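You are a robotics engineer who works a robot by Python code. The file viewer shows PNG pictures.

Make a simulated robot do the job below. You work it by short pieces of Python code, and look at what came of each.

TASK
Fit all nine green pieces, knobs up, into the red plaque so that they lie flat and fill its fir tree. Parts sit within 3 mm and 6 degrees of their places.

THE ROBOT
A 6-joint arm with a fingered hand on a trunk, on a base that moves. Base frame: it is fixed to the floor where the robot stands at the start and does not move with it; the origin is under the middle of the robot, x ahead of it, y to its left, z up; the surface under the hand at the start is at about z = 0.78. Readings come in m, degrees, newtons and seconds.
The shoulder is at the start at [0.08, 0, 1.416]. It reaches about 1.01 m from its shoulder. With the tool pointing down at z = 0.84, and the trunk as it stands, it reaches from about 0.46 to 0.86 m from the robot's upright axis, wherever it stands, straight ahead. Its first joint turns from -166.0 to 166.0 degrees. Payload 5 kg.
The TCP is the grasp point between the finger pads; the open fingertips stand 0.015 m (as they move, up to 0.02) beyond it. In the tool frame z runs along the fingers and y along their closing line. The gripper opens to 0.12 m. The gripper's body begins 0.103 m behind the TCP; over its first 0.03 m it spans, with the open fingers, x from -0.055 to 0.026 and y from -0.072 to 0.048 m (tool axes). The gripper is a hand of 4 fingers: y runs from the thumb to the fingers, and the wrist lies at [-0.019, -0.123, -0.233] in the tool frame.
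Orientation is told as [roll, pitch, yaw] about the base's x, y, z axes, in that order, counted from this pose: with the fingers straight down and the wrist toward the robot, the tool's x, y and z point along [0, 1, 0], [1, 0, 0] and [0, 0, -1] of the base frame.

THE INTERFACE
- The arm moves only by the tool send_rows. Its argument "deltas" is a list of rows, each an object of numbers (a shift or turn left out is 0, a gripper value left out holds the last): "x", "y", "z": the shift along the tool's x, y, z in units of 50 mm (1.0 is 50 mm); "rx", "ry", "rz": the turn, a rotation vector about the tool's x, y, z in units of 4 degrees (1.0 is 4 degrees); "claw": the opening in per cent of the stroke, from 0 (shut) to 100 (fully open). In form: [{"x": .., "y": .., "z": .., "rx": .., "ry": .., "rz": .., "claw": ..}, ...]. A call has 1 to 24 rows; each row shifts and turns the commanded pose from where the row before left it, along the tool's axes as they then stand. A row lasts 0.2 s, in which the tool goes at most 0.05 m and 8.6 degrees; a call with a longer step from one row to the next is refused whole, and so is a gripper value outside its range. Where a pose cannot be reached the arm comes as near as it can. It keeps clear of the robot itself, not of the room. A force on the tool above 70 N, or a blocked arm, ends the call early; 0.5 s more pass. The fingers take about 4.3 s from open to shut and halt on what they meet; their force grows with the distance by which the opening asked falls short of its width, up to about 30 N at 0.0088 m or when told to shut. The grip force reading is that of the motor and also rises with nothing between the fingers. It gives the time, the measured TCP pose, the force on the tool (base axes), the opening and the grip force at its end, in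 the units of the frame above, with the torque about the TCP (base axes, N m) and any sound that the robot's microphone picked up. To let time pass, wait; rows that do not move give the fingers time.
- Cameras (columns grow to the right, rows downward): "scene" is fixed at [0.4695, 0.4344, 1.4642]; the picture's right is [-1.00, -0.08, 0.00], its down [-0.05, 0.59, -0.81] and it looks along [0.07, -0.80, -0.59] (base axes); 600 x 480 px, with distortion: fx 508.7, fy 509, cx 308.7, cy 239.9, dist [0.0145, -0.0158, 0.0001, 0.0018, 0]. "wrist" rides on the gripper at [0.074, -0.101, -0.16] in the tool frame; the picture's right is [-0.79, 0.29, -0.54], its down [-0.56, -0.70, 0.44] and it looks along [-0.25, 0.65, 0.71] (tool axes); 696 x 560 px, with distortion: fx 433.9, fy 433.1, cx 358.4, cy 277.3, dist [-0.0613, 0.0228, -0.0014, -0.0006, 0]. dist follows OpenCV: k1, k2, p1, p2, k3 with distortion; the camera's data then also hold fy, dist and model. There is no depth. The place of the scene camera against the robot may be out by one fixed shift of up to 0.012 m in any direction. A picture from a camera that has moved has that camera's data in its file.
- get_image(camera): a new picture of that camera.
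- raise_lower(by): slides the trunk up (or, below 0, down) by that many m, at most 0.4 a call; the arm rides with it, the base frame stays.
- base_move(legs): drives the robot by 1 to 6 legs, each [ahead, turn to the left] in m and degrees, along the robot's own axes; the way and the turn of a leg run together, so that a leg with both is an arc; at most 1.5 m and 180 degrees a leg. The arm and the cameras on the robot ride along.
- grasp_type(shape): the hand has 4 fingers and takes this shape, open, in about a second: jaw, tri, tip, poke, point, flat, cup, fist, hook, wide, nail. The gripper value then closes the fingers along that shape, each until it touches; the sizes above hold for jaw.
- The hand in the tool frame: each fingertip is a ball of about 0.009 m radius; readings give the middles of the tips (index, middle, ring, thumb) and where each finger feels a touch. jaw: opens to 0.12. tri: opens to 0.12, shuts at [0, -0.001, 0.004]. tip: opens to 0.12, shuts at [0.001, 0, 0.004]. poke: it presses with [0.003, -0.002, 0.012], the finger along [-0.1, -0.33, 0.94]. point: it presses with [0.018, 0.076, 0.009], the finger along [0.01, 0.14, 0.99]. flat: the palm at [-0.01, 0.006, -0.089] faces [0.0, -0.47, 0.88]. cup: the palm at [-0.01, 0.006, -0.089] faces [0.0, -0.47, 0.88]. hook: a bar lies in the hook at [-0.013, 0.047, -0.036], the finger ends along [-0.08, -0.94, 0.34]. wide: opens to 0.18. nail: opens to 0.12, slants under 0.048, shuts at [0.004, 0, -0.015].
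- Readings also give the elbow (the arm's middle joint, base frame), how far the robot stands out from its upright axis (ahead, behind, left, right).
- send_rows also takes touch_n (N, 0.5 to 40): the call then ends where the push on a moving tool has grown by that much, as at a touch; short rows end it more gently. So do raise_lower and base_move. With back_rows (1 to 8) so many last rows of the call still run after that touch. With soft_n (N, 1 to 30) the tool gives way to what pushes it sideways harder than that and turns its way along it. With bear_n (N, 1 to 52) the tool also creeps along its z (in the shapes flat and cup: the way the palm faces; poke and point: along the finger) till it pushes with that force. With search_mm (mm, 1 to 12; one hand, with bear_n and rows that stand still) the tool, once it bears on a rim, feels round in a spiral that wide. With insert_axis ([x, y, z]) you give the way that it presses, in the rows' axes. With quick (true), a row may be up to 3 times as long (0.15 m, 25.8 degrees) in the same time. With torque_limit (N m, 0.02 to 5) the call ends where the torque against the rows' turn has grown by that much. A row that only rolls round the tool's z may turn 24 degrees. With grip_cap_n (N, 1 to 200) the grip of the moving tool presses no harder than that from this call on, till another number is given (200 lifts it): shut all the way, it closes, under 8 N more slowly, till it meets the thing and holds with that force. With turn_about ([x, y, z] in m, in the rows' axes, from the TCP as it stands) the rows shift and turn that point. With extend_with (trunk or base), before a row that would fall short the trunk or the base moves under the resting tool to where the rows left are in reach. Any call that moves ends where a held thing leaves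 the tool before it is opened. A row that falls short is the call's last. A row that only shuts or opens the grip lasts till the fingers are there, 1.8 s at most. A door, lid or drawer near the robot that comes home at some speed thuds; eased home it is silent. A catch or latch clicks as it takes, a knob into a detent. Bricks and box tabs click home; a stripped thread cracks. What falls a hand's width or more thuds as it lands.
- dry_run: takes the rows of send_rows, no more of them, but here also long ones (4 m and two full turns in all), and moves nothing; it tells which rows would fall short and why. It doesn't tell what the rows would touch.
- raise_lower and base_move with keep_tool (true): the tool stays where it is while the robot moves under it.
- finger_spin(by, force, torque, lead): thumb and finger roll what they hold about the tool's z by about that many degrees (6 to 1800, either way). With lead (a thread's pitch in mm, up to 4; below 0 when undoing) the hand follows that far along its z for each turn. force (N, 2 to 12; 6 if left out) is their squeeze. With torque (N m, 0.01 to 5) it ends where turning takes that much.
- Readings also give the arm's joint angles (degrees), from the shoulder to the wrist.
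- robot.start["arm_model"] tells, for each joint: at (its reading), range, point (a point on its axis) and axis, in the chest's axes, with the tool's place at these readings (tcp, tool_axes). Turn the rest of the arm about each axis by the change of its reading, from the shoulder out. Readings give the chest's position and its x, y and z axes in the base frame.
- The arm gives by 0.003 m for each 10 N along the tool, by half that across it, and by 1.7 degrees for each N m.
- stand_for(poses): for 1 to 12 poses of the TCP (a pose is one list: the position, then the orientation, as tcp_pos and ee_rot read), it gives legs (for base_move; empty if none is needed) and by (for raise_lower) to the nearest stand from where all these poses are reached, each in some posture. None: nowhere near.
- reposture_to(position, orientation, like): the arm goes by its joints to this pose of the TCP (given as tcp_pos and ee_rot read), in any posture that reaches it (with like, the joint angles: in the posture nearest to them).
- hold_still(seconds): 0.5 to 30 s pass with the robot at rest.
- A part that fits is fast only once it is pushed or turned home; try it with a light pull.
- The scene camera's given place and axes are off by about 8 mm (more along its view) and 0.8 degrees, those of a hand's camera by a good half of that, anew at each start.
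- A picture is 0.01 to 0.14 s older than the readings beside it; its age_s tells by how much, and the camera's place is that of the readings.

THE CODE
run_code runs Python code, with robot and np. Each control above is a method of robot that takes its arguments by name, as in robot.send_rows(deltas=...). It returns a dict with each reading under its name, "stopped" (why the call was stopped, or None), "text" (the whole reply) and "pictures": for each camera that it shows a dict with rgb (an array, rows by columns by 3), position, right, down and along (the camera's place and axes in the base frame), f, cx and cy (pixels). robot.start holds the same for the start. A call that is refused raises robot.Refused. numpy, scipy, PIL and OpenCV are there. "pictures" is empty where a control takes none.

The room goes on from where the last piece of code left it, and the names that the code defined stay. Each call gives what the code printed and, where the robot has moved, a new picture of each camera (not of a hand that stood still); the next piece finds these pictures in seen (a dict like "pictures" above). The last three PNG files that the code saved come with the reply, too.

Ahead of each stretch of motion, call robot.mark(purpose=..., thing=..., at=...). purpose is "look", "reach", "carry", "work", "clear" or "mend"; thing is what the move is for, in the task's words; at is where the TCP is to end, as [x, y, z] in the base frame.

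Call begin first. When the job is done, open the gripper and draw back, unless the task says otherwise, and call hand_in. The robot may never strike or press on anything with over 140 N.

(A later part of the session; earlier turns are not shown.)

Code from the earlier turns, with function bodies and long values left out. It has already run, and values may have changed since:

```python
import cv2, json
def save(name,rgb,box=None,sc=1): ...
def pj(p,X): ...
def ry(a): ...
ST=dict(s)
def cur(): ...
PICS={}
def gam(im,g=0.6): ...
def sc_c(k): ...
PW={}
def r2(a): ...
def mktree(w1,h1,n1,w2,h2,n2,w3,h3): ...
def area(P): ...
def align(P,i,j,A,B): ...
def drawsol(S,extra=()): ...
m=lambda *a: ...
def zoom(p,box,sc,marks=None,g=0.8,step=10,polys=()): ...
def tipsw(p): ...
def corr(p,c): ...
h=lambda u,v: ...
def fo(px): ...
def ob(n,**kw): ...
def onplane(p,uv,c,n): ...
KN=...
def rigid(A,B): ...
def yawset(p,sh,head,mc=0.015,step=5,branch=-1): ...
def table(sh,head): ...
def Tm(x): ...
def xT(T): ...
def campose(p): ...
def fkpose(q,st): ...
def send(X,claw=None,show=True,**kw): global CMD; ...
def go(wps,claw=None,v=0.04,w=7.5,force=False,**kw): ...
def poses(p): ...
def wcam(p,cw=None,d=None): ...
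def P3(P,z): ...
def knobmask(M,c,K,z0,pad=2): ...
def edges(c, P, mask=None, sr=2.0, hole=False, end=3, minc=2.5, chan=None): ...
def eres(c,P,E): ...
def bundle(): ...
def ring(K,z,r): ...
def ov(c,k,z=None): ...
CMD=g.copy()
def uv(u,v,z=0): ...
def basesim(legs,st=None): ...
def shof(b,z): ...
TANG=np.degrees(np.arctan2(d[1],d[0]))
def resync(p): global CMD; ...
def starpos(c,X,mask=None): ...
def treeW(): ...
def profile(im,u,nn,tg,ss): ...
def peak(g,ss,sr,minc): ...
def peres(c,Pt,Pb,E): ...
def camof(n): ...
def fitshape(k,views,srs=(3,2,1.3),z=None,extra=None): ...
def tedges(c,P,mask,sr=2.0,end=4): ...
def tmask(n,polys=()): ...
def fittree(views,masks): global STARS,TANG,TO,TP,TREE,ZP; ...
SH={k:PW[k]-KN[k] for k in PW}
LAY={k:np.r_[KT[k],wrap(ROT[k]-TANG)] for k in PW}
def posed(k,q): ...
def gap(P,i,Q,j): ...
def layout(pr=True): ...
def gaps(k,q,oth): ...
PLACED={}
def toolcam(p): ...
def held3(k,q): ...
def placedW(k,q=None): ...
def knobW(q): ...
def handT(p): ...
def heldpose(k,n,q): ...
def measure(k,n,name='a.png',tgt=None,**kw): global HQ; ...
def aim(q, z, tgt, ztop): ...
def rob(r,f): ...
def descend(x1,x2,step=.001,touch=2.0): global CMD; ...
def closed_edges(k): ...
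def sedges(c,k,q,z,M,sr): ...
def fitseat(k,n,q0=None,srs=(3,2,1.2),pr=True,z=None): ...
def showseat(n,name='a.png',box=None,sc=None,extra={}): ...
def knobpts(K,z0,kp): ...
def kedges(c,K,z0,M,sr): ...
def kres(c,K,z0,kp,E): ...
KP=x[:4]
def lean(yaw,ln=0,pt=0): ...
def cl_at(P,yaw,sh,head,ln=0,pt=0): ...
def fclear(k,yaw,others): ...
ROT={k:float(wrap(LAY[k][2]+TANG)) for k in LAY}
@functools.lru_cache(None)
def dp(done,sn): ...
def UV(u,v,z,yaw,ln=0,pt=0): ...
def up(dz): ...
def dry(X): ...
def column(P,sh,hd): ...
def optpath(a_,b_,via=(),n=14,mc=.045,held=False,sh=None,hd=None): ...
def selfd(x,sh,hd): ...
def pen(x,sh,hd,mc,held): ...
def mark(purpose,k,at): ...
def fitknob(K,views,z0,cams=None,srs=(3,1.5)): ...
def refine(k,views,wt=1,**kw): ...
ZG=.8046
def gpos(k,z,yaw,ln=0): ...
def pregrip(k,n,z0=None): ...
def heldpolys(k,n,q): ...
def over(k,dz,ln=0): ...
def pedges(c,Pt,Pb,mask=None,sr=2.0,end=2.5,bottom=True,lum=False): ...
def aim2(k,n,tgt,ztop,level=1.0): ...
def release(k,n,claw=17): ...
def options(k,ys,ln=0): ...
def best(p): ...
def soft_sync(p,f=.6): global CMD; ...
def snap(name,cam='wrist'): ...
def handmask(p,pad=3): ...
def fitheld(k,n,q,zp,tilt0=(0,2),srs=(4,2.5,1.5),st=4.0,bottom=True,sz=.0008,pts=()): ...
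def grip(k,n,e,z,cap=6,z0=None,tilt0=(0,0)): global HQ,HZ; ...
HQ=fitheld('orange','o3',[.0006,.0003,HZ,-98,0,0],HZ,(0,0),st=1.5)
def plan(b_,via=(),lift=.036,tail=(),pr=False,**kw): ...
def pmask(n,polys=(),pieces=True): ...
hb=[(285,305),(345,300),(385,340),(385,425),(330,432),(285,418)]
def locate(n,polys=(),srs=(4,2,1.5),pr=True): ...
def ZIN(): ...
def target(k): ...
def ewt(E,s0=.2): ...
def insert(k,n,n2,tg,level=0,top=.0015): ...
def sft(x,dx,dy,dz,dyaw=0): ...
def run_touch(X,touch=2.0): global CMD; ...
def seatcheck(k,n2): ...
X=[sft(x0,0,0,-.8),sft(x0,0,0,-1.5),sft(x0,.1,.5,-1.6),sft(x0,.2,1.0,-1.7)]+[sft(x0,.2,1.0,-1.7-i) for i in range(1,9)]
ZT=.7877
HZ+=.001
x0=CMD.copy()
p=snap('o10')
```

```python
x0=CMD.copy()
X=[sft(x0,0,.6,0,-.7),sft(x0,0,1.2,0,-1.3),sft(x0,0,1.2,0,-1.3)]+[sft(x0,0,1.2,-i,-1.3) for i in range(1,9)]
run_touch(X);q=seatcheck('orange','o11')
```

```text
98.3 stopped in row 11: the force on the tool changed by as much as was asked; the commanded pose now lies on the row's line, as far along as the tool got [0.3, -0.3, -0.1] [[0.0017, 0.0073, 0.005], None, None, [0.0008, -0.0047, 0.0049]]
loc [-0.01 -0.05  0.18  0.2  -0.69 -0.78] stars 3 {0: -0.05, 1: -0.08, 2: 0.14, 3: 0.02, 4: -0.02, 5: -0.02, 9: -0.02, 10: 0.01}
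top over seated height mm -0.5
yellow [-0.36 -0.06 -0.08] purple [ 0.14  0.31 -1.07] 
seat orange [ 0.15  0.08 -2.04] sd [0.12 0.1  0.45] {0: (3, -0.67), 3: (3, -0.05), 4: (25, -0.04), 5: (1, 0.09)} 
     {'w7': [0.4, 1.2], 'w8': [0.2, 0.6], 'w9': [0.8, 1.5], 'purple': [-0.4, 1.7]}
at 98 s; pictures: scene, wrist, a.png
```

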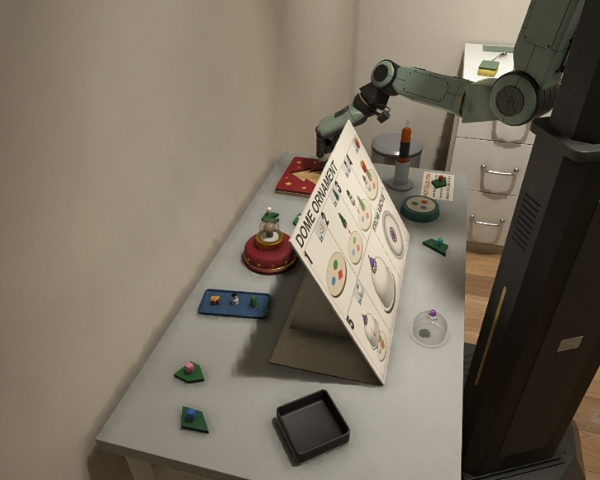

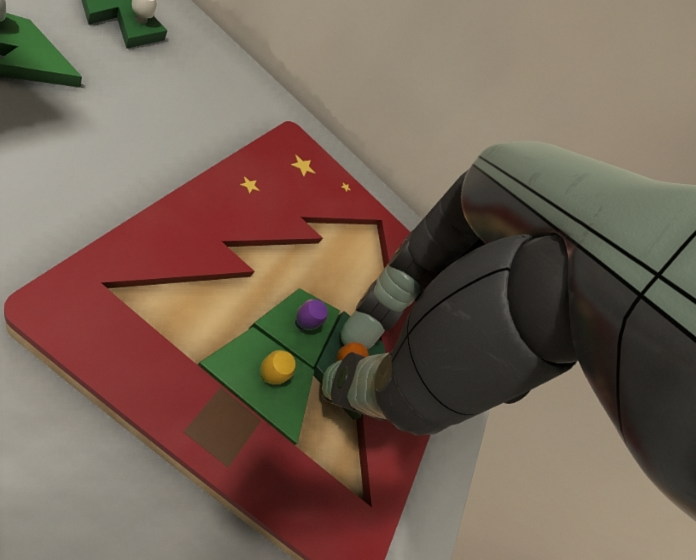

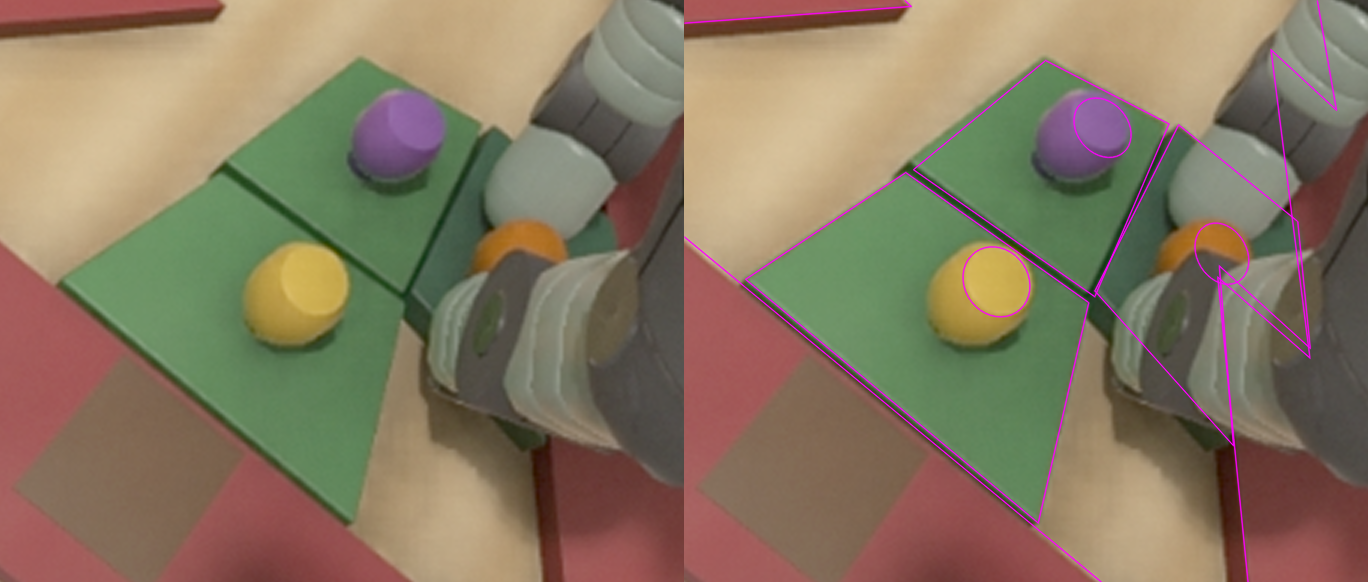

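```python
def refit(n,pr=False):
    for l in PLACED: PLACED[l]=fitseat(l,n,pr=pr)
    print({l:((PLACED[l]-LAY[l])*[1000,1000,1]).round(1).tolist() for l in PLACED})
PLACED['orange']=q;refit('o11')
mark('carry','orange',CMD)
send([sft(CMD,0,-.2,0,1.8)],show=False)
release('orange','o12');refit('o12')
for ln in (-10,-15): options('white',range(-35,15,5),ln)
```

```text
{'yellow': [-0.4, -0.1, -0.1], 'purple': [0.1, 0.3, -1.1], 'orange': [0.1, 0.1, -2.2]}
t 100.4 | stopped None | tcp_pos [0.5094, -0.7616, 0.8141] | ee_rot [0.1, -1.3, 1.4] | contact_force [-0.3, 0.5, -0.2] | width 0.0217 | gripper_force 0.1 {'mean force': [-0.11, -0.06, 0.26], "joints allow a turn about the tool's z of": [200.0, -130.0]}
loc [-0.5  -0.88  0.13  0.46 -0.4  -0.34] stars 3 {0: -0.01, 1: -0.09, 2: 0.03, 3: -0.0, 4: 0.0, 5: 0.04, 9: -0.04, 10: 0.02}
seat orange [ 0.08  0.06 -0.33] sd [0.1  0.1  0.41] {0: (6, -0.25), 3: (5, -0.07), 4: (29, -0.08), 5: (3, 0.04)} 
     {'w7': [0.9, 1.0], 'w8': [0.9, 0.7], 'w9': [0.9, 0.8], 'purple': [1.4, 1.2]}
{'yellow': [-0.3, -0.1, -0.0], 'purple': [0.1, 0.3, -1.1], 'orange': [0.1, 0.1, -0.3]}
place -35 fing 8.0 (0.03, 'card', [-54.0, -6.0, 0.0, 94.0, -22.0, -56.0, 20.0], 0.186, 0.116) | pick 58 (0.017, 'wall', [-55.0, 15.0, 0.0, 67.0, 37.0, -67.0, -89.0], 0.272, 0.094)
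place -30 fing 9.5 (0.023, 'card', [-52.0, -7.0, 0.0, 95.0, -17.0, -53.0, 13.0], 0.183, 0.116) | pick 63 (0.02, 'wall', [-54.0, 17.0, 0.0, 65.0, 38.0, -70.0, -94.0], 0.279, 0.093)
place -25 fing 11.0 (0.019, 'card', [-50.0, -7.0, 0.0, 95.0, -13.0, -51.0, 4.0], 0.181, 0.116) | pick 68 (0.024, 'wall', [-54.0, 18.0, 0.0, 62.0, 38.0, -72.0, -99.0], 0.287, 0.093)
place -20 fing 12.5 (0.019, 'card', [-48.0, -8.0, 0.0, 96.0, -7.0, -50.0, -5.0], 0.179, 0.116) | pick 73 (0.028, 'wall', [-54.0, 20.0, 0.0, 59.0, 39.0, -75.0, -104.0], 0.296, 0.093)
place -15 fing 13.9 (0.024, 'card', [-46.0, -8.0, 0.0, 96.0, -2.0, -50.0, -14.0], 0.178, 0.116) | pick 78 (0.03, 'wall', [-54.0, 22.0, 0.0, 56.0, 39.0, -77.0, -109.0], 0.305, 0.094)
place -10 fing 13.8 (0.031, 'card', [-44.0, -8.0, 0.0, 96.0, 4.0, -50.0, -23.0], 0.178, 0.116) | pick 83 (0.032, 'wall', [-54.0, 24.0, 0.0, 52.0, 39.0, -79.0, -113.0], 0.314, 0.096)
place -5 fing 11.8 (0.042, 'card', [-42.0, -7.0, 0.0, 95.0, 9.0, -51.0, -32.0], 0.18, 0.114) | pick 88 (0.022, 'wall', [-54.0, 27.0, 0.0, 49.0, 39.0, -81.0, -118.0], 0.324, 0.098)
place 0 fing 9.8 (0.053, 'card', [-41.0, -7.0, 0.0, 95.0, 14.0, -52.0, -40.0], 0.182, 0.112) | pick 93 (0.011, 'wall', [-54.0, 29.0, 0.0, 44.0, 38.0, -82.0, -123.0], 0.334, 0.1)
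place 5 fing 7.9 (0.05, 'glue', [-39.0, -6.0, 0.0, 94.0, 19.0, -54.0, -48.0], 0.185, 0.109) | pick 98 (-0.0, 'wall', [-54.0, 32.0, 0.0, 40.0, 37.0, -83.0, -128.0], 0.345, 0.103)
place 10 fing 6.1 (0.045, 'glue', [-37.0, -5.0, 0.0, 93.0, 23.0, -56.0, -56.0], 0.19, 0.105) | pick 103 (-0.011, 'wall', [-55.0, 35.0, 0.0, 34.0, 36.0, -84.0, -133.0], 0.357, 0.107)
place -35 fing 8.0 (0.018, 'card', [-57.0, -6.0, 0.0, 93.0, -28.0, -58.0, 24.0], 0.19, 0.116) | pick 58 (0.023, 'wall', [-56.0, 12.0, 0.0, 71.0, 36.0, -63.0, -91.0], 0.259, 0.099)
place -30 fing 9.5 (0.026, 'card', [-55.0, -6.0, 0.0, 94.0, -24.0, -55.0, 17.0], 0.186, 0.116) | pick 63 (0.027, 'wall', [-55.0, 13.0, 0.0, 69.0, 38.0, -66.0, -96.0], 0.266, 0.098)
place -25 fing 11.0 (0.018, 'card', [-54.0, -7.0, 0.0, 95.0, -20.0, -52.0, 9.0], 0.183, 0.116) | pick 68 (0.03, 'wall', [-54.0, 15.0, 0.0, 66.0, 39.0, -69.0, -102.0], 0.274, 0.097)
place -20 fing 12.5 (0.013, 'card', [-52.0, -8.0, 0.0, 95.0, -15.0, -50.0, 0.0], 0.18, 0.116) | pick 73 (0.034, 'wall', [-54.0, 17.0, 0.0, 64.0, 40.0, -72.0, -107.0], 0.282, 0.097)
place -15 fing 13.9 (0.013, 'card', [-50.0, -8.0, 0.0, 96.0, -10.0, -49.0, -8.0], 0.177, 0.116) | pick 78 (0.038, 'wall', [-53.0, 19.0, 0.0, 61.0, 40.0, -74.0, -111.0], 0.29, 0.098)
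place -10 fing 13.8 (0.019, 'card', [-48.0, -8.0, 0.0, 96.0, -4.0, -48.0, -18.0], 0.176, 0.116) | pick 83 (0.041, 'wall', [-53.0, 21.0, 0.0, 58.0, 40.0, -77.0, -116.0], 0.299, 0.099)
place -5 fing 11.8 (0.029, 'card', [-46.0, -8.0, 0.0, 96.0, 2.0, -48.0, -27.0], 0.175, 0.115) | pick 88 (0.042, 'wall', [-53.0, 23.0, 0.0, 54.0, 40.0, -79.0, -121.0], 0.309, 0.101)
place 0 fing 9.8 (0.04, 'card', [-44.0, -8.0, 0.0, 96.0, 8.0, -48.0, -37.0], 0.175, 0.114) | pick 93 (0.03, 'wall', [-53.0, 25.0, 0.0, 51.0, 40.0, -81.0, -126.0], 0.319, 0.103)
place 5 fing 7.9 (0.052, 'card', [-42.0, -8.0, 0.0, 95.0, 14.0, -50.0, -46.0], 0.177, 0.112) | pick 98 (0.019, 'wall', [-53.0, 28.0, 0.0, 47.0, 39.0, -83.0, -130.0], 0.329, 0.105)
place 10 fing 6.1 (0.051, 'glue', [-40.0, -7.0, 0.0, 95.0, 19.0, -52.0, -54.0], 0.179, 0.109) | pick 103 (0.008, 'wall', [-53.0, 30.0, 0.0, 42.0, 39.0, -84.0, -135.0], 0.34, 0.108)
at 100 s; pictures: scene, wrist, a.png
```

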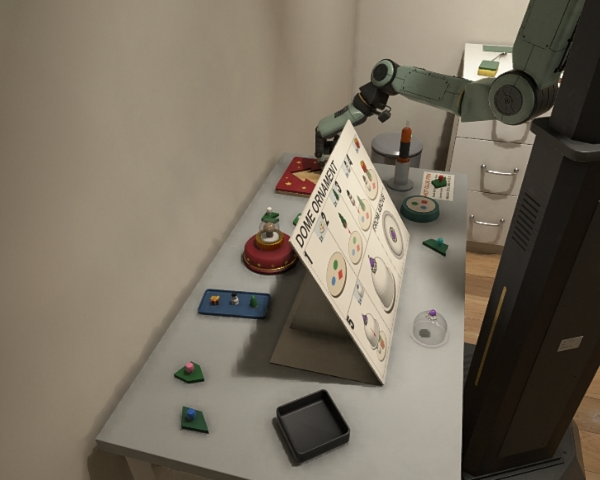

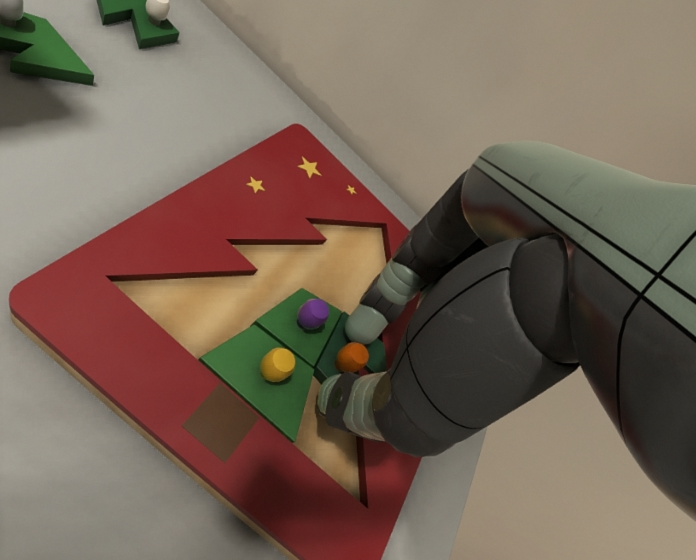

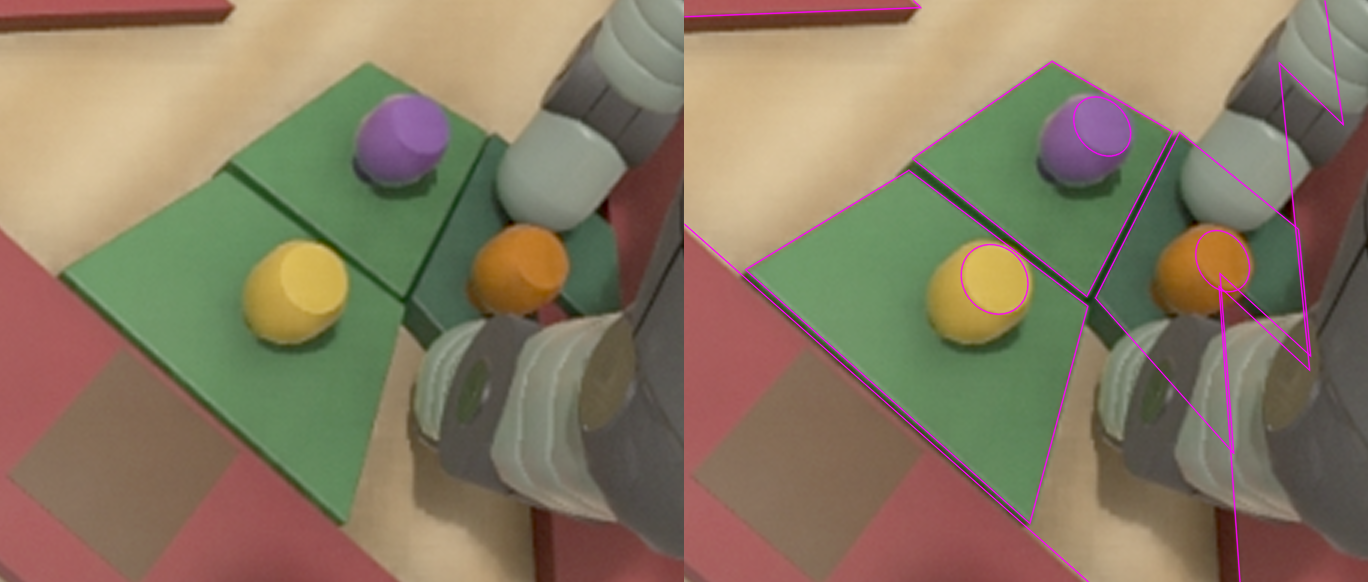

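```python
import inspect
p=robot.get_image(camera='scene')['pictures']['scene']
save('s.png',cv2.resize(p['rgb'],None,fx=2,fy=2,interpolation=cv2.INTER_CUBIC))
p=robot.get_image(camera='wrist')['pictures']['wrist']
save('w.png',cv2.resize(p['rgb'],None,fx=1.6,fy=1.6,interpolation=cv2.INTER_CUBIC))
for ln in (0,-5,-10,-15):
    print('ln',ln);options('white',[-20,-15,-10,-5,0,5],ln)
```

```text
ln 0
place -20 fing 12.5 (0.042, 'card', [-41.0, -7.0, 0.0, 95.0, 8.0, -52.0, -14.0], 0.182, 0.116) | pick 73 (0.01, 'wall', [-54.0, 29.0, 0.0, 46.0, 38.0, -78.0, -101.0], 0.331, 0.087)
place -15 fing 13.9 (0.05, 'card', [-39.0, -6.0, 0.0, 94.0, 13.0, -53.0, -22.0], 0.185, 0.115) | pick 78 (0.002, 'wall', [-54.0, 31.0, 0.0, 41.0, 37.0, -79.0, -106.0], 0.342, 0.089)
place -10 fing 13.8 (0.046, 'glue', [-38.0, -6.0, 0.0, 94.0, 18.0, -55.0, -30.0], 0.189, 0.113) | pick 83 (-0.008, 'wall', [-54.0, 34.0, 0.0, 36.0, 37.0, -80.0, -111.0], 0.353, 0.092)
place -5 fing 11.8 (0.042, 'glue', [-36.0, -5.0, 0.0, 93.0, 22.0, -57.0, -38.0], 0.194, 0.11) | pick 88 (-0.019, 'wall', [-55.0, 38.0, 0.0, 29.0, 36.0, -80.0, -116.0], 0.367, 0.097)
place 0 fing 9.8 (0.039, 'glue', [-35.0, -4.0, 0.0, 92.0, 25.0, -59.0, -45.0], 0.2, 0.106) | pick 93 None
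place 5 fing 7.9 (0.037, 'glue', [-34.0, -3.0, 0.0, 90.0, 28.0, -62.0, -51.0], 0.207, 0.102) | pick 98 None
ln -5
place -20 fing 12.5 (0.029, 'card', [-45.0, -7.0, 0.0, 95.0, 1.0, -51.0, -9.0], 0.18, 0.116) | pick 73 (0.019, 'wall', [-54.0, 24.0, 0.0, 53.0, 38.0, -77.0, -102.0], 0.312, 0.089)
place -15 fing 13.9 (0.036, 'card', [-43.0, -7.0, 0.0, 95.0, 6.0, -51.0, -18.0], 0.181, 0.116) | pick 78 (0.021, 'wall', [-54.0, 26.0, 0.0, 50.0, 38.0, -79.0, -107.0], 0.321, 0.091)
place -10 fing 13.8 (0.045, 'card', [-41.0, -7.0, 0.0, 95.0, 11.0, -52.0, -27.0], 0.183, 0.114) | pick 83 (0.012, 'wall', [-54.0, 29.0, 0.0, 45.0, 38.0, -80.0, -112.0], 0.331, 0.093)
place -5 fing 11.8 (0.051, 'glue', [-39.0, -6.0, 0.0, 94.0, 16.0, -54.0, -35.0], 0.186, 0.112) | pick 88 (0.001, 'wall', [-54.0, 31.0, 0.0, 41.0, 37.0, -81.0, -116.0], 0.342, 0.096)
place 0 fing 9.8 (0.047, 'glue', [-38.0, -5.0, 0.0, 93.0, 20.0, -56.0, -43.0], 0.19, 0.109) | pick 93 (-0.009, 'wall', [-55.0, 34.0, 0.0, 36.0, 36.0, -82.0, -121.0], 0.353, 0.099)
place 5 fing 7.9 (0.042, 'glue', [-36.0, -4.0, 0.0, 93.0, 24.0, -58.0, -50.0], 0.196, 0.106) | pick 98 (-0.019, 'wall', [-55.0, 38.0, 0.0, 29.0, 35.0, -82.0, -127.0], 0.367, 0.103)
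ln -10
place -20 fing 12.5 (0.019, 'card', [-48.0, -8.0, 0.0, 96.0, -7.0, -50.0, -5.0], 0.179, 0.116) | pick 73 (0.028, 'wall', [-54.0, 20.0, 0.0, 59.0, 39.0, -75.0, -104.0], 0.296, 0.093)
place -15 fing 13.9 (0.024, 'card', [-46.0, -8.0, 0.0, 96.0, -2.0, -50.0, -14.0], 0.178, 0.116) | pick 78 (0.03, 'wall', [-54.0, 22.0, 0.0, 56.0, 39.0, -77.0, -109.0], 0.305, 0.094)
place -10 fing 13.8 (0.031, 'card', [-44.0, -8.0, 0.0, 96.0, 4.0, -50.0, -23.0], 0.178, 0.116) | pick 83 (0.032, 'wall', [-54.0, 24.0, 0.0, 52.0, 39.0, -79.0, -113.0], 0.314, 0.096)
place -5 fing 11.8 (0.042, 'card', [-42.0, -7.0, 0.0, 95.0, 9.0, -51.0, -32.0], 0.18, 0.114) | pick 88 (0.022, 'wall', [-54.0, 27.0, 0.0, 49.0, 39.0, -81.0, -118.0], 0.324, 0.098)
place 0 fing 9.8 (0.053, 'card', [-41.0, -7.0, 0.0, 95.0, 14.0, -52.0, -40.0], 0.182, 0.112) | pick 93 (0.011, 'wall', [-54.0, 29.0, 0.0, 44.0, 38.0, -82.0, -123.0], 0.334, 0.1)
place 5 fing 7.9 (0.05, 'glue', [-39.0, -6.0, 0.0, 94.0, 19.0, -54.0, -48.0], 0.185, 0.109) | pick 98 (-0.0, 'wall', [-54.0, 32.0, 0.0, 40.0, 37.0, -83.0, -128.0], 0.345, 0.103)
ln -15
place -20 fing 12.5 (0.013, 'card', [-52.0, -8.0, 0.0, 95.0, -15.0, -50.0, 0.0], 0.18, 0.116) | pick 73 (0.034, 'wall', [-54.0, 17.0, 0.0, 64.0, 40.0, -72.0, -107.0], 0.282, 0.097)
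place -15 fing 13.9 (0.013, 'card', [-50.0, -8.0, 0.0, 96.0, -10.0, -49.0, -8.0], 0.177, 0.116) | pick 78 (0.038, 'wall', [-53.0, 19.0, 0.0, 61.0, 40.0, -74.0, -111.0], 0.29, 0.098)
place -10 fing 13.8 (0.019, 'card', [-48.0, -8.0, 0.0, 96.0, -4.0, -48.0, -18.0], 0.176, 0.116) | pick 83 (0.041, 'wall', [-53.0, 21.0, 0.0, 58.0, 40.0, -77.0, -116.0], 0.299, 0.099)
place -5 fing 11.8 (0.029, 'card', [-46.0, -8.0, 0.0, 96.0, 2.0, -48.0, -27.0], 0.175, 0.115) | pick 88 (0.042, 'wall', [-53.0, 23.0, 0.0, 54.0, 40.0, -79.0, -121.0], 0.309, 0.101)
place 0 fing 9.8 (0.04, 'card', [-44.0, -8.0, 0.0, 96.0, 8.0, -48.0, -37.0], 0.175, 0.114) | pick 93 (0.03, 'wall', [-53.0, 25.0, 0.0, 51.0, 40.0, -81.0, -126.0], 0.319, 0.103)
place 5 fing 7.9 (0.052, 'card', [-42.0, -8.0, 0.0, 95.0, 14.0, -50.0, -46.0], 0.177, 0.112) | pick 98 (0.019, 'wall', [-53.0, 28.0, 0.0, 47.0, 39.0, -83.0, -130.0], 0.329, 0.105)
at 100 s; pictures: s.png, w.png
```

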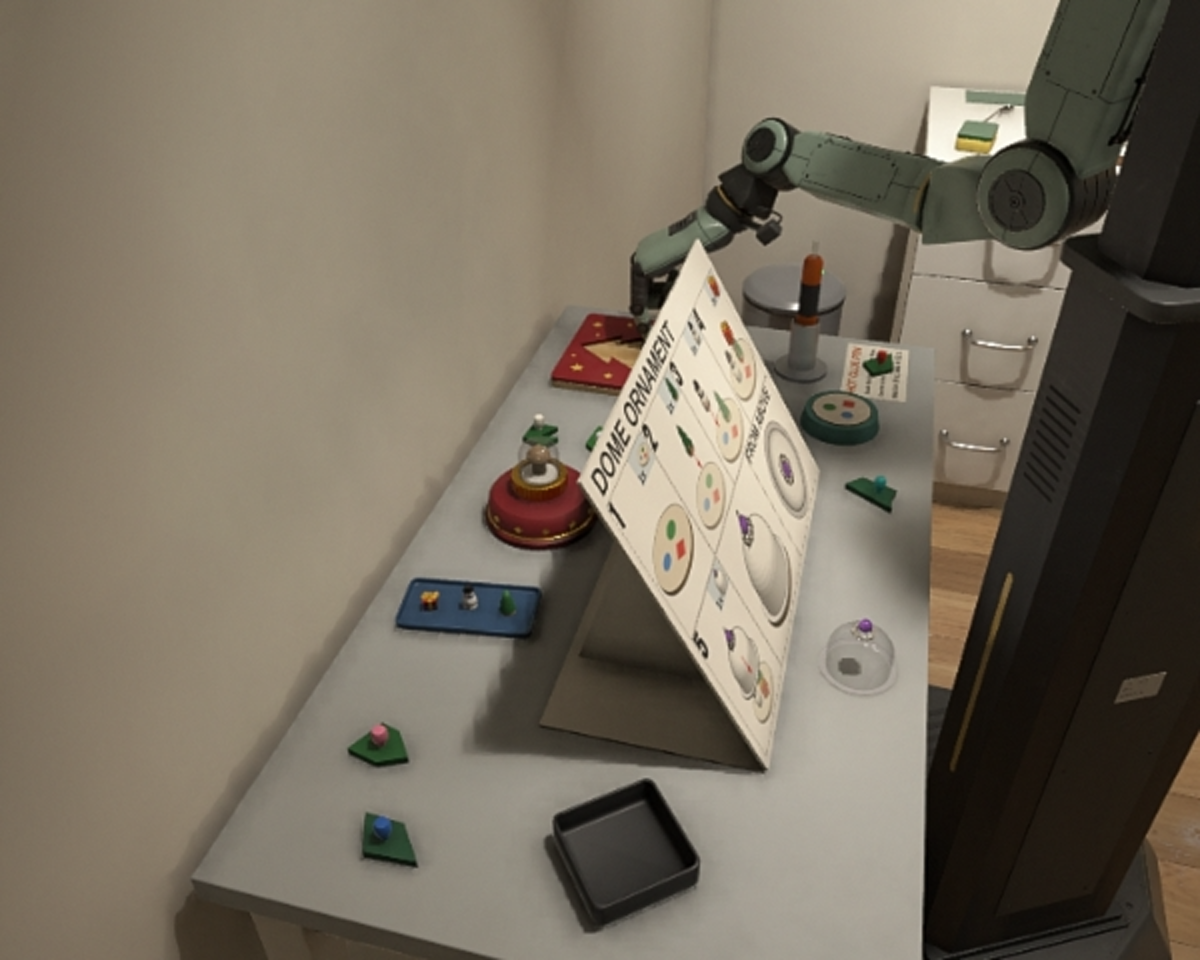

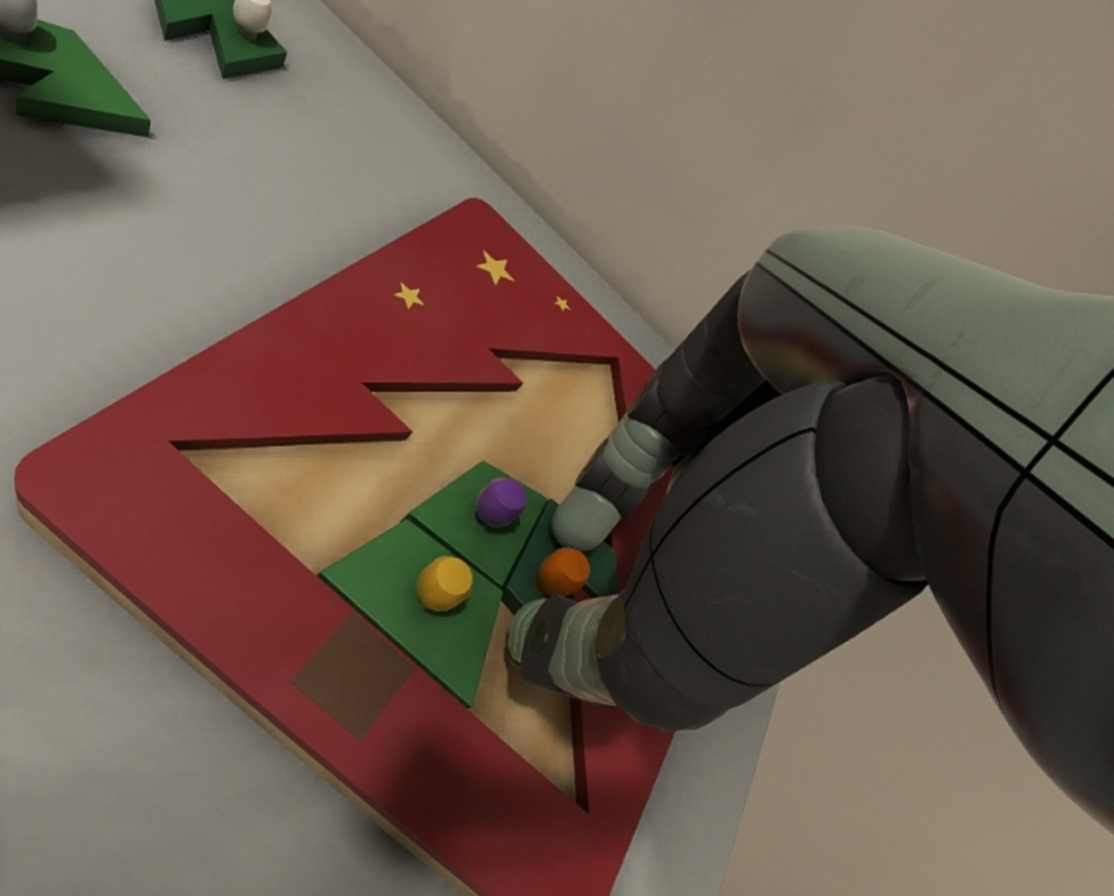

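```python
k='white';LN=-10;YW=82
X=plan(gpos(k,.87,YW,LN),pr=True)
print(np.round(PW[k]-KN[k],4)*1000, KP)
```

```text
rows 16 clear (0.032, 'wall', 15) limits ok True qmin [ -54.   -0.    0.   69.   29.  -88. -104.] qmax [-26.  21.   0.  93.  38. -64. -53.]
every row is in reach
clr [38, 48, 56, 60, 60, 62, 66, 72, 70, 66, 62, 59, 55, 47, 37, 31] cam 0.068
[[ 0.632 -0.662  0.823  0.007 -1.202  1.524]
 [ 0.632 -0.662  0.846  0.007 -1.202  1.524]
 [ 0.643 -0.632  0.852 -0.431 -0.748 12.401]
 [ 0.656 -0.594  0.854 -1.165 -0.376 26.458]
 [ 0.669 -0.556  0.855 -2.333 -0.243 40.49 ]
 [ 0.684 -0.518  0.858 -4.226 -0.244 54.442]
 [ 0.703 -0.479  0.863 -7.01  -0.233 68.244]
 [ 0.731 -0.445  0.869 -9.626 -0.058 79.922]]
[[ 17.5  18.7]
 [  8.3 -13. ]
 [-21.4  -6.4]
 [ -2.2  13.6]
 [-24.4  16.1]
 [ -8.5  32.9]] [0.0068 0.0107 0.0183 0.0045]
at 100 s; pictures: scene, wrist
```

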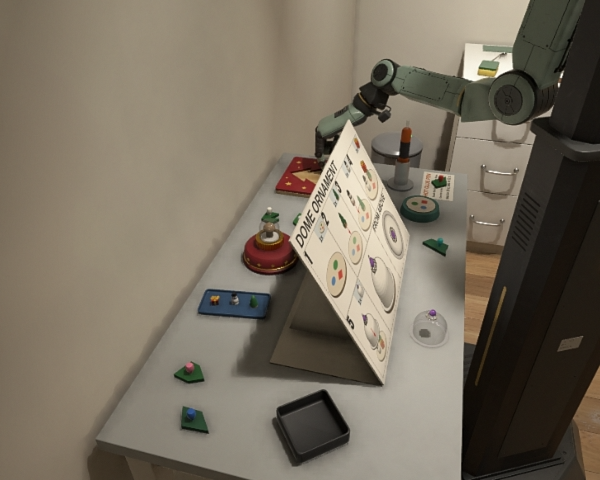

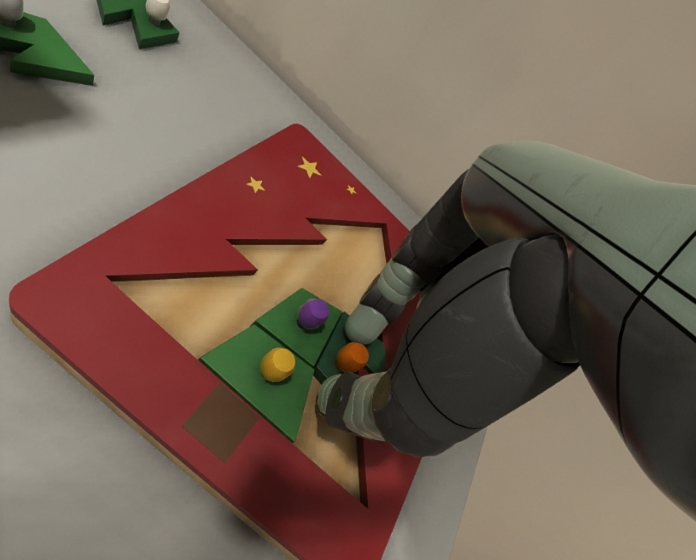

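```python
mark('reach',k,gpos(k,ZG,YW,LN))
r=send(X,claw=[None,None,None,20])
p=snap('w1');soft_sync(p);poses(p)
print([n for n in PICS])
c=camof('w1');u=pj(c,P3(PW[k],ZT));print(u)
save('a.png',zoom(p,(int(u[:,0].min()-30),int(u[:,1].min()-40),int(u[:,0].max()+30),int(u[:,1].max()+30)),6,None,.55,0,polys=[u]))
```

```text
t 104.0 | stopped None | tcp_pos [0.6522, -0.5602, 0.8702] | ee_rot [-9.9, -0.3, 82.1] | contact_force [0.3, -1.2, -0.1] | width 0.0241 | gripper_force 0.0 {"joints allow a turn about the tool's z of": [250.0, -80.0]}
 cmd [ 0.6517 -0.5602  0.8704 -9.9351 -0.2077 82.0824] 
 tcp [ 0.6522 -0.5602  0.8702 -9.9    -0.3    82.1   ] 
 cam [ 0.6523 -0.5612  0.8702 -9.8886 -0.4478 82.2189] 
 fk  [ 0.6522 -0.5594  0.8714 -9.8866 -0.2906 82.0929]
['w0', 's0', 'v1', 's1', 'y1', 'y2', 'y3', 's2', 'y4', 'y5', 'y6', 'y7', 'y8', 'y9', 'y10', 'y11', 'y12', 'y13', 'y14', 'p1', 'p2', 'p3', 'p4', 'p5', 'p6', 'p7', 'o1', 'o2', 'o3', 'o4', 'o5', 'o6', 'o7', 'o8', 'o9', 'o10', 'o11', 'o12', 'w1']
[[293.8014 370.7842]
 [266.5799 413.02  ]
 [227.2557 381.486 ]
 [266.113  364.5961]
 [236.7049 344.2219]
 [267.484  332.5864]]
at 104 s; pictures: scene, wrist, a.png
```

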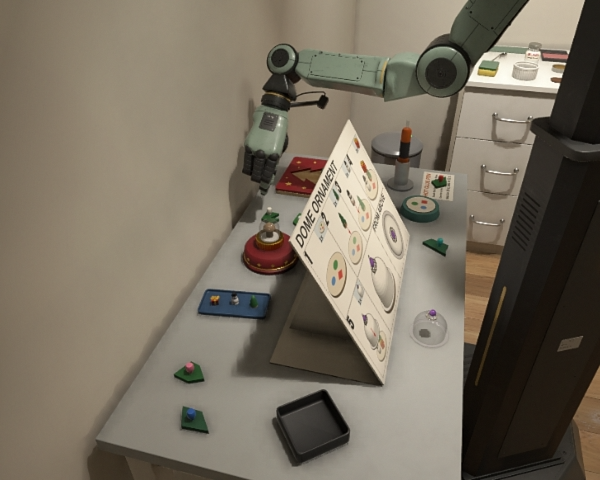

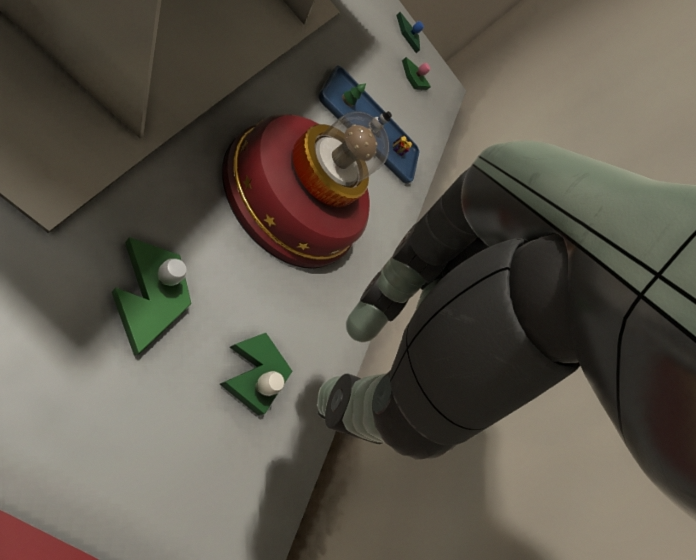

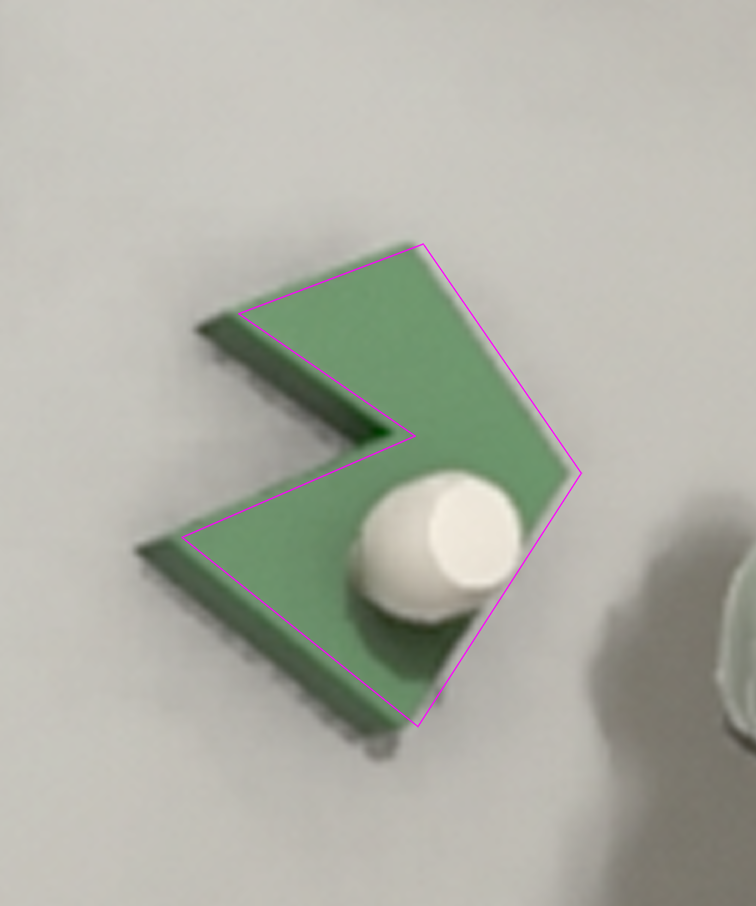

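```python
bak={n:(PW[n].copy(),KN[n].copy(),SH[n].copy(),LAY[n].copy()) for n in PW}
print({l:np.round((PLACED[l]-LAY[l])*[1000,1000,1],1) for l in PLACED})
im1=refine('white',['w1']);im2=refine('grey',['w1'])
save('b.png',cv2.resize(np.hstack([im1,im2]),None,fx=2,fy=2))
print(KN['white'],KN['grey'],ROT)
for n in ('white','grey'): print(np.round(SH[n]*1000,1).tolist(),'\n',np.round(bak[n][2]*1000,1).tolist())
print({l:np.round((PLACED[l]-LAY[l])*[1000,1000,1],1) for l in PLACED})
```

```text
{'yellow': array([-0.3, -0.1, -0. ]), 'purple': array([ 0.1,  0.3, -1.1]), 'orange': array([ 0.1,  0.1, -0.3])}
white n [136] rms [0.07] off [[-0.0, -0.0]] 
   len [33.4 31.  27.3 21.7 23.2 29.9] ang [102.5  93.1  59.4 306.   54.3 104.6]
knob [ 0.6492 -0.5619] n [34] res 0.16
wall gap, piece gap [0.7631 1.158 ]
white [  0.0432   0.0284 -82.3093] {'w0': [0.6, 0.6], 'w1': [0.7, 0.7], 'w2': [0.8, 0.8], 'pink': [1.2, 1.1], 'purple': [1.1, 1.1], 'red': [0.9, -2.0]}
grey n [202] rms [0.13] off [[-0.0, -0.0]] 
   len [40.  35.5 17.9 37.  28.9 29.1] ang [124.6  63.5  53.2 305.3  59.9 113.5]
knob [ 0.5728 -0.5319] n [34] res 0.17
wall gap, piece gap [0.856  1.0109]
grey [ 0.091  -0.0155 81.4029] {'w5': [0.9, 0.8], 'w6': [1.0, 0.9], 'w7': [0.9, 0.8], 'pink': [0.9, 1.1], 'teal': [1.2, 1.0], 'orange': [0.9, 1.0]}
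[ 0.6492 -0.5619] [ 0.5728 -0.5319] {'pink': 81.29934932062076, 'blue': 86.49202008584768, 'yellow': -172.61154546282222, 'purple': -10.012096320660817, 'red': -133.36847981752294, 'orange': -98.08660768454061, 'teal': -5.069085308270388, 'white': -92.89977188874461, 'grey': 70.81237516184706}
[[17.5, 18.5], [8.2, -13.5], [-22.0, -6.5], [-3.1, 13.2], [-24.6, 16.1], [-8.7, 32.9]] 
 [[17.4, 18.7], [8.2, -13.0], [-21.3, -6.4], [-2.2, 13.5], [-24.4, 16.1], [-8.5, 32.8]]
[[18.8, -4.8], [6.7, -42.9], [-18.7, -18.2], [-1.1, -15.4], [-27.0, 11.1], [1.0, 18.2]] 
 [[19.1, -4.5], [7.0, -42.9], [-18.4, -18.2], [-1.1, -15.2], [-26.5, 10.9], [1.2, 17.9]]
{'yellow': array([-0.4, -0. , -0.1]), 'purple': array([ 0.1,  0.6, -1.2]), 'orange': array([ 0.3,  0.3, -0.4])}
at 104 s; pictures: b.png
```

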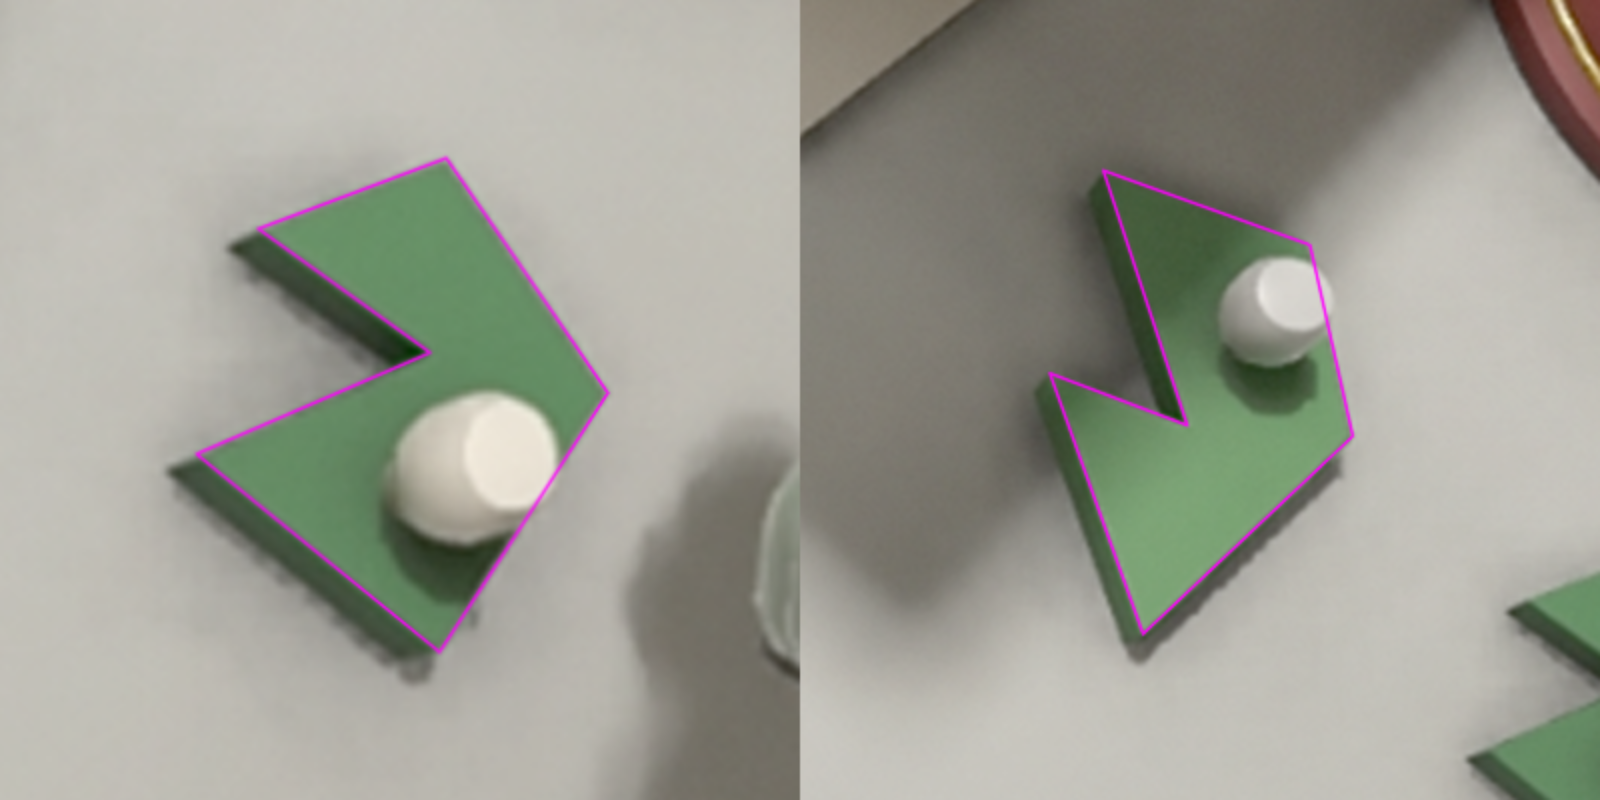

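```python
go([gpos(k,ZG+.001,YW,LN)],claw=18,v=.016);e,z=pregrip(k,'w2');poses(PICS['w2'])
```

```text
rows 7 clear (0.031, 'wall', 0) limits ok True qmin [ -54.   21.    0.   54.   38.  -88. -112.] qmax [ -54.   24.    0.   68.   39.  -79. -105.]
t 105.8 | stopped None | tcp_pos [0.6503, -0.5608, 0.8044] | ee_rot [-9.9, 0.0, 82.0] | contact_force [0.2, -0.5, 0.6] | width 0.0238 | gripper_force 0.1 {'touch': [[0.0049, 0.0213, 0.016], None, None, None], "joints allow a turn about the tool's z of": [240.0, -50.0]}
knob [ 0.6483 -0.5617] n [21] res 0.42
knob off the pinch point (fwd,left) mm [0.9 0.9] tcp z 0.8041 [[0.0018, 0.0199, 0.0051], [-0.0003, -0.0208, 0.0032]]
 cmd [  0.6496  -0.5603   0.8057 -10.       0.      82.    ] 
 tcp [ 0.6503 -0.5608  0.8044 -9.9     0.     82.    ] 
 cam [ 0.6493 -0.5622  0.8033 -9.8381  0.0044 82.0085] 
 fk  [ 0.6486 -0.5606  0.8045 -9.8408 -0.0281 82.0585]
at 106 s; pictures: scene, wrist, a.png
```

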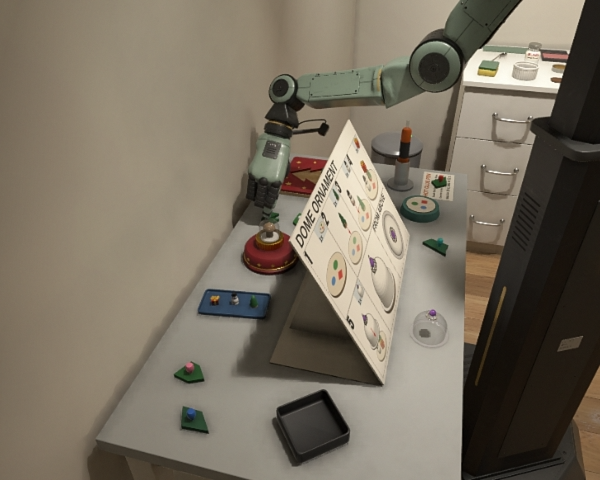

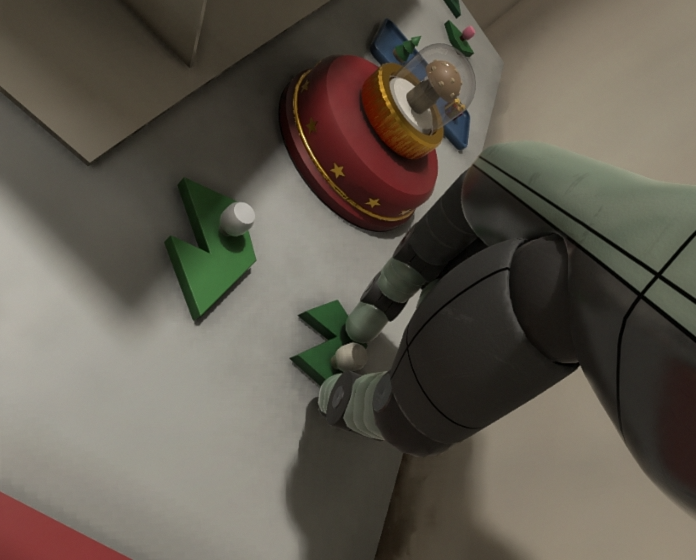

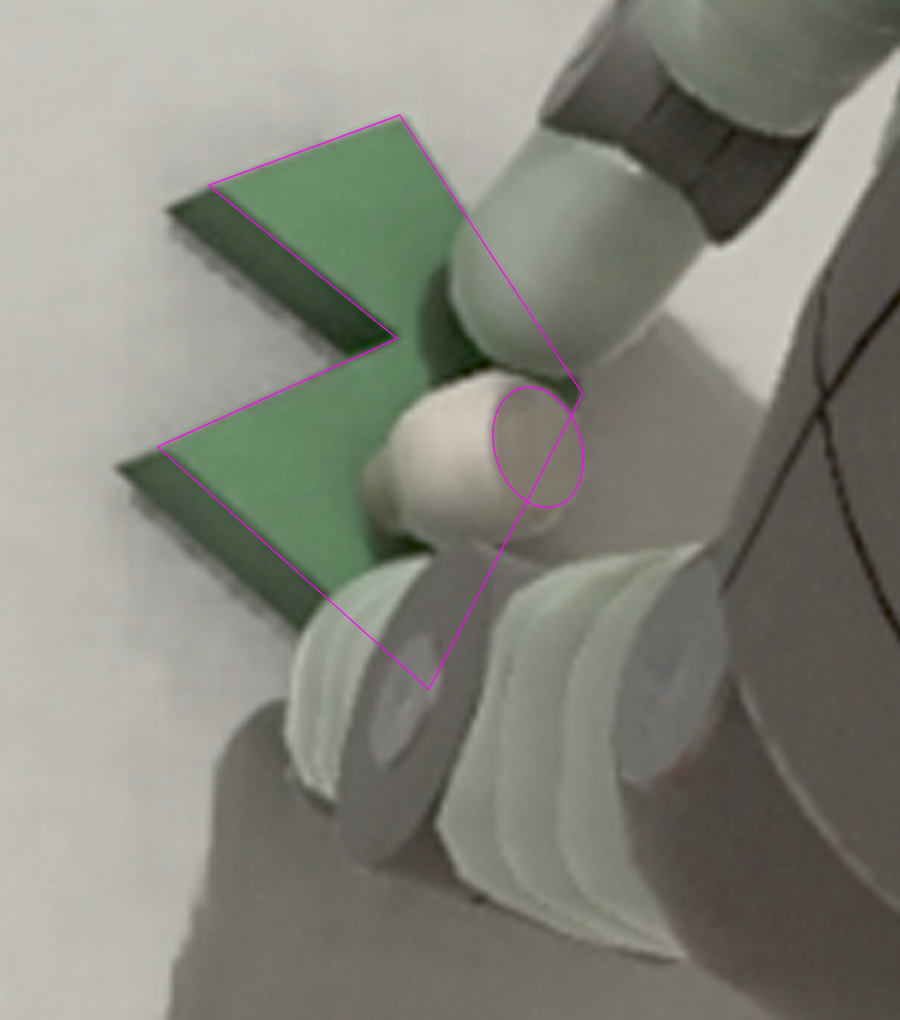

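```python
grip(k,'w3',e,.8037,tilt0=(10,0));poses(PICS['w3'])
```

```text
t 107.4 | stopped None | tcp_pos [0.6488, -0.56, 0.8066] | ee_rot [-9.9, 0.0, 82.0] | contact_force [0.2, -0.1, -0.4] | width 0.0123 | gripper_force 6.2 {'touch': [[-0.0004, 0.0068, 0.0058], None, None, [-0.0012, -0.0059, 0.0024]], "joints allow a turn about the tool's z of": [240.0, -50.0]}
[[0.0024, 0.0123, 0.0043], [-0.0005, -0.0139, 0.0032]] -0.01836889410848771
held [  0.15   1.76 -18.47 -79.39  10.92  -0.68] sd [0.3 0.2 0.5 0.5 0.7 0.4] knob 14 0.39 {(4, 0.0): (15, -0.06), (3, 1.0): (18, 0.18), (1, 1.0): (18, 0.38), (3, 0.0): (18, -0.02), (2, 0.6): (20, 0.35), (5, 0.0): (7, 0.09), (1, 0.0): (12, 0.11)}
 cmd [  0.6488  -0.5593   0.8066 -10.       0.      82.    ] 
 tcp [ 0.6488 -0.56    0.8066 -9.9     0.     82.    ] 
 cam [ 0.6491 -0.5601  0.8056 -9.8383 -0.0382 81.9402] 
 fk  [ 0.6487 -0.5597  0.8069 -9.983   0.0462 81.9707]
at 107 s; pictures: scene, wrist, a.png
```

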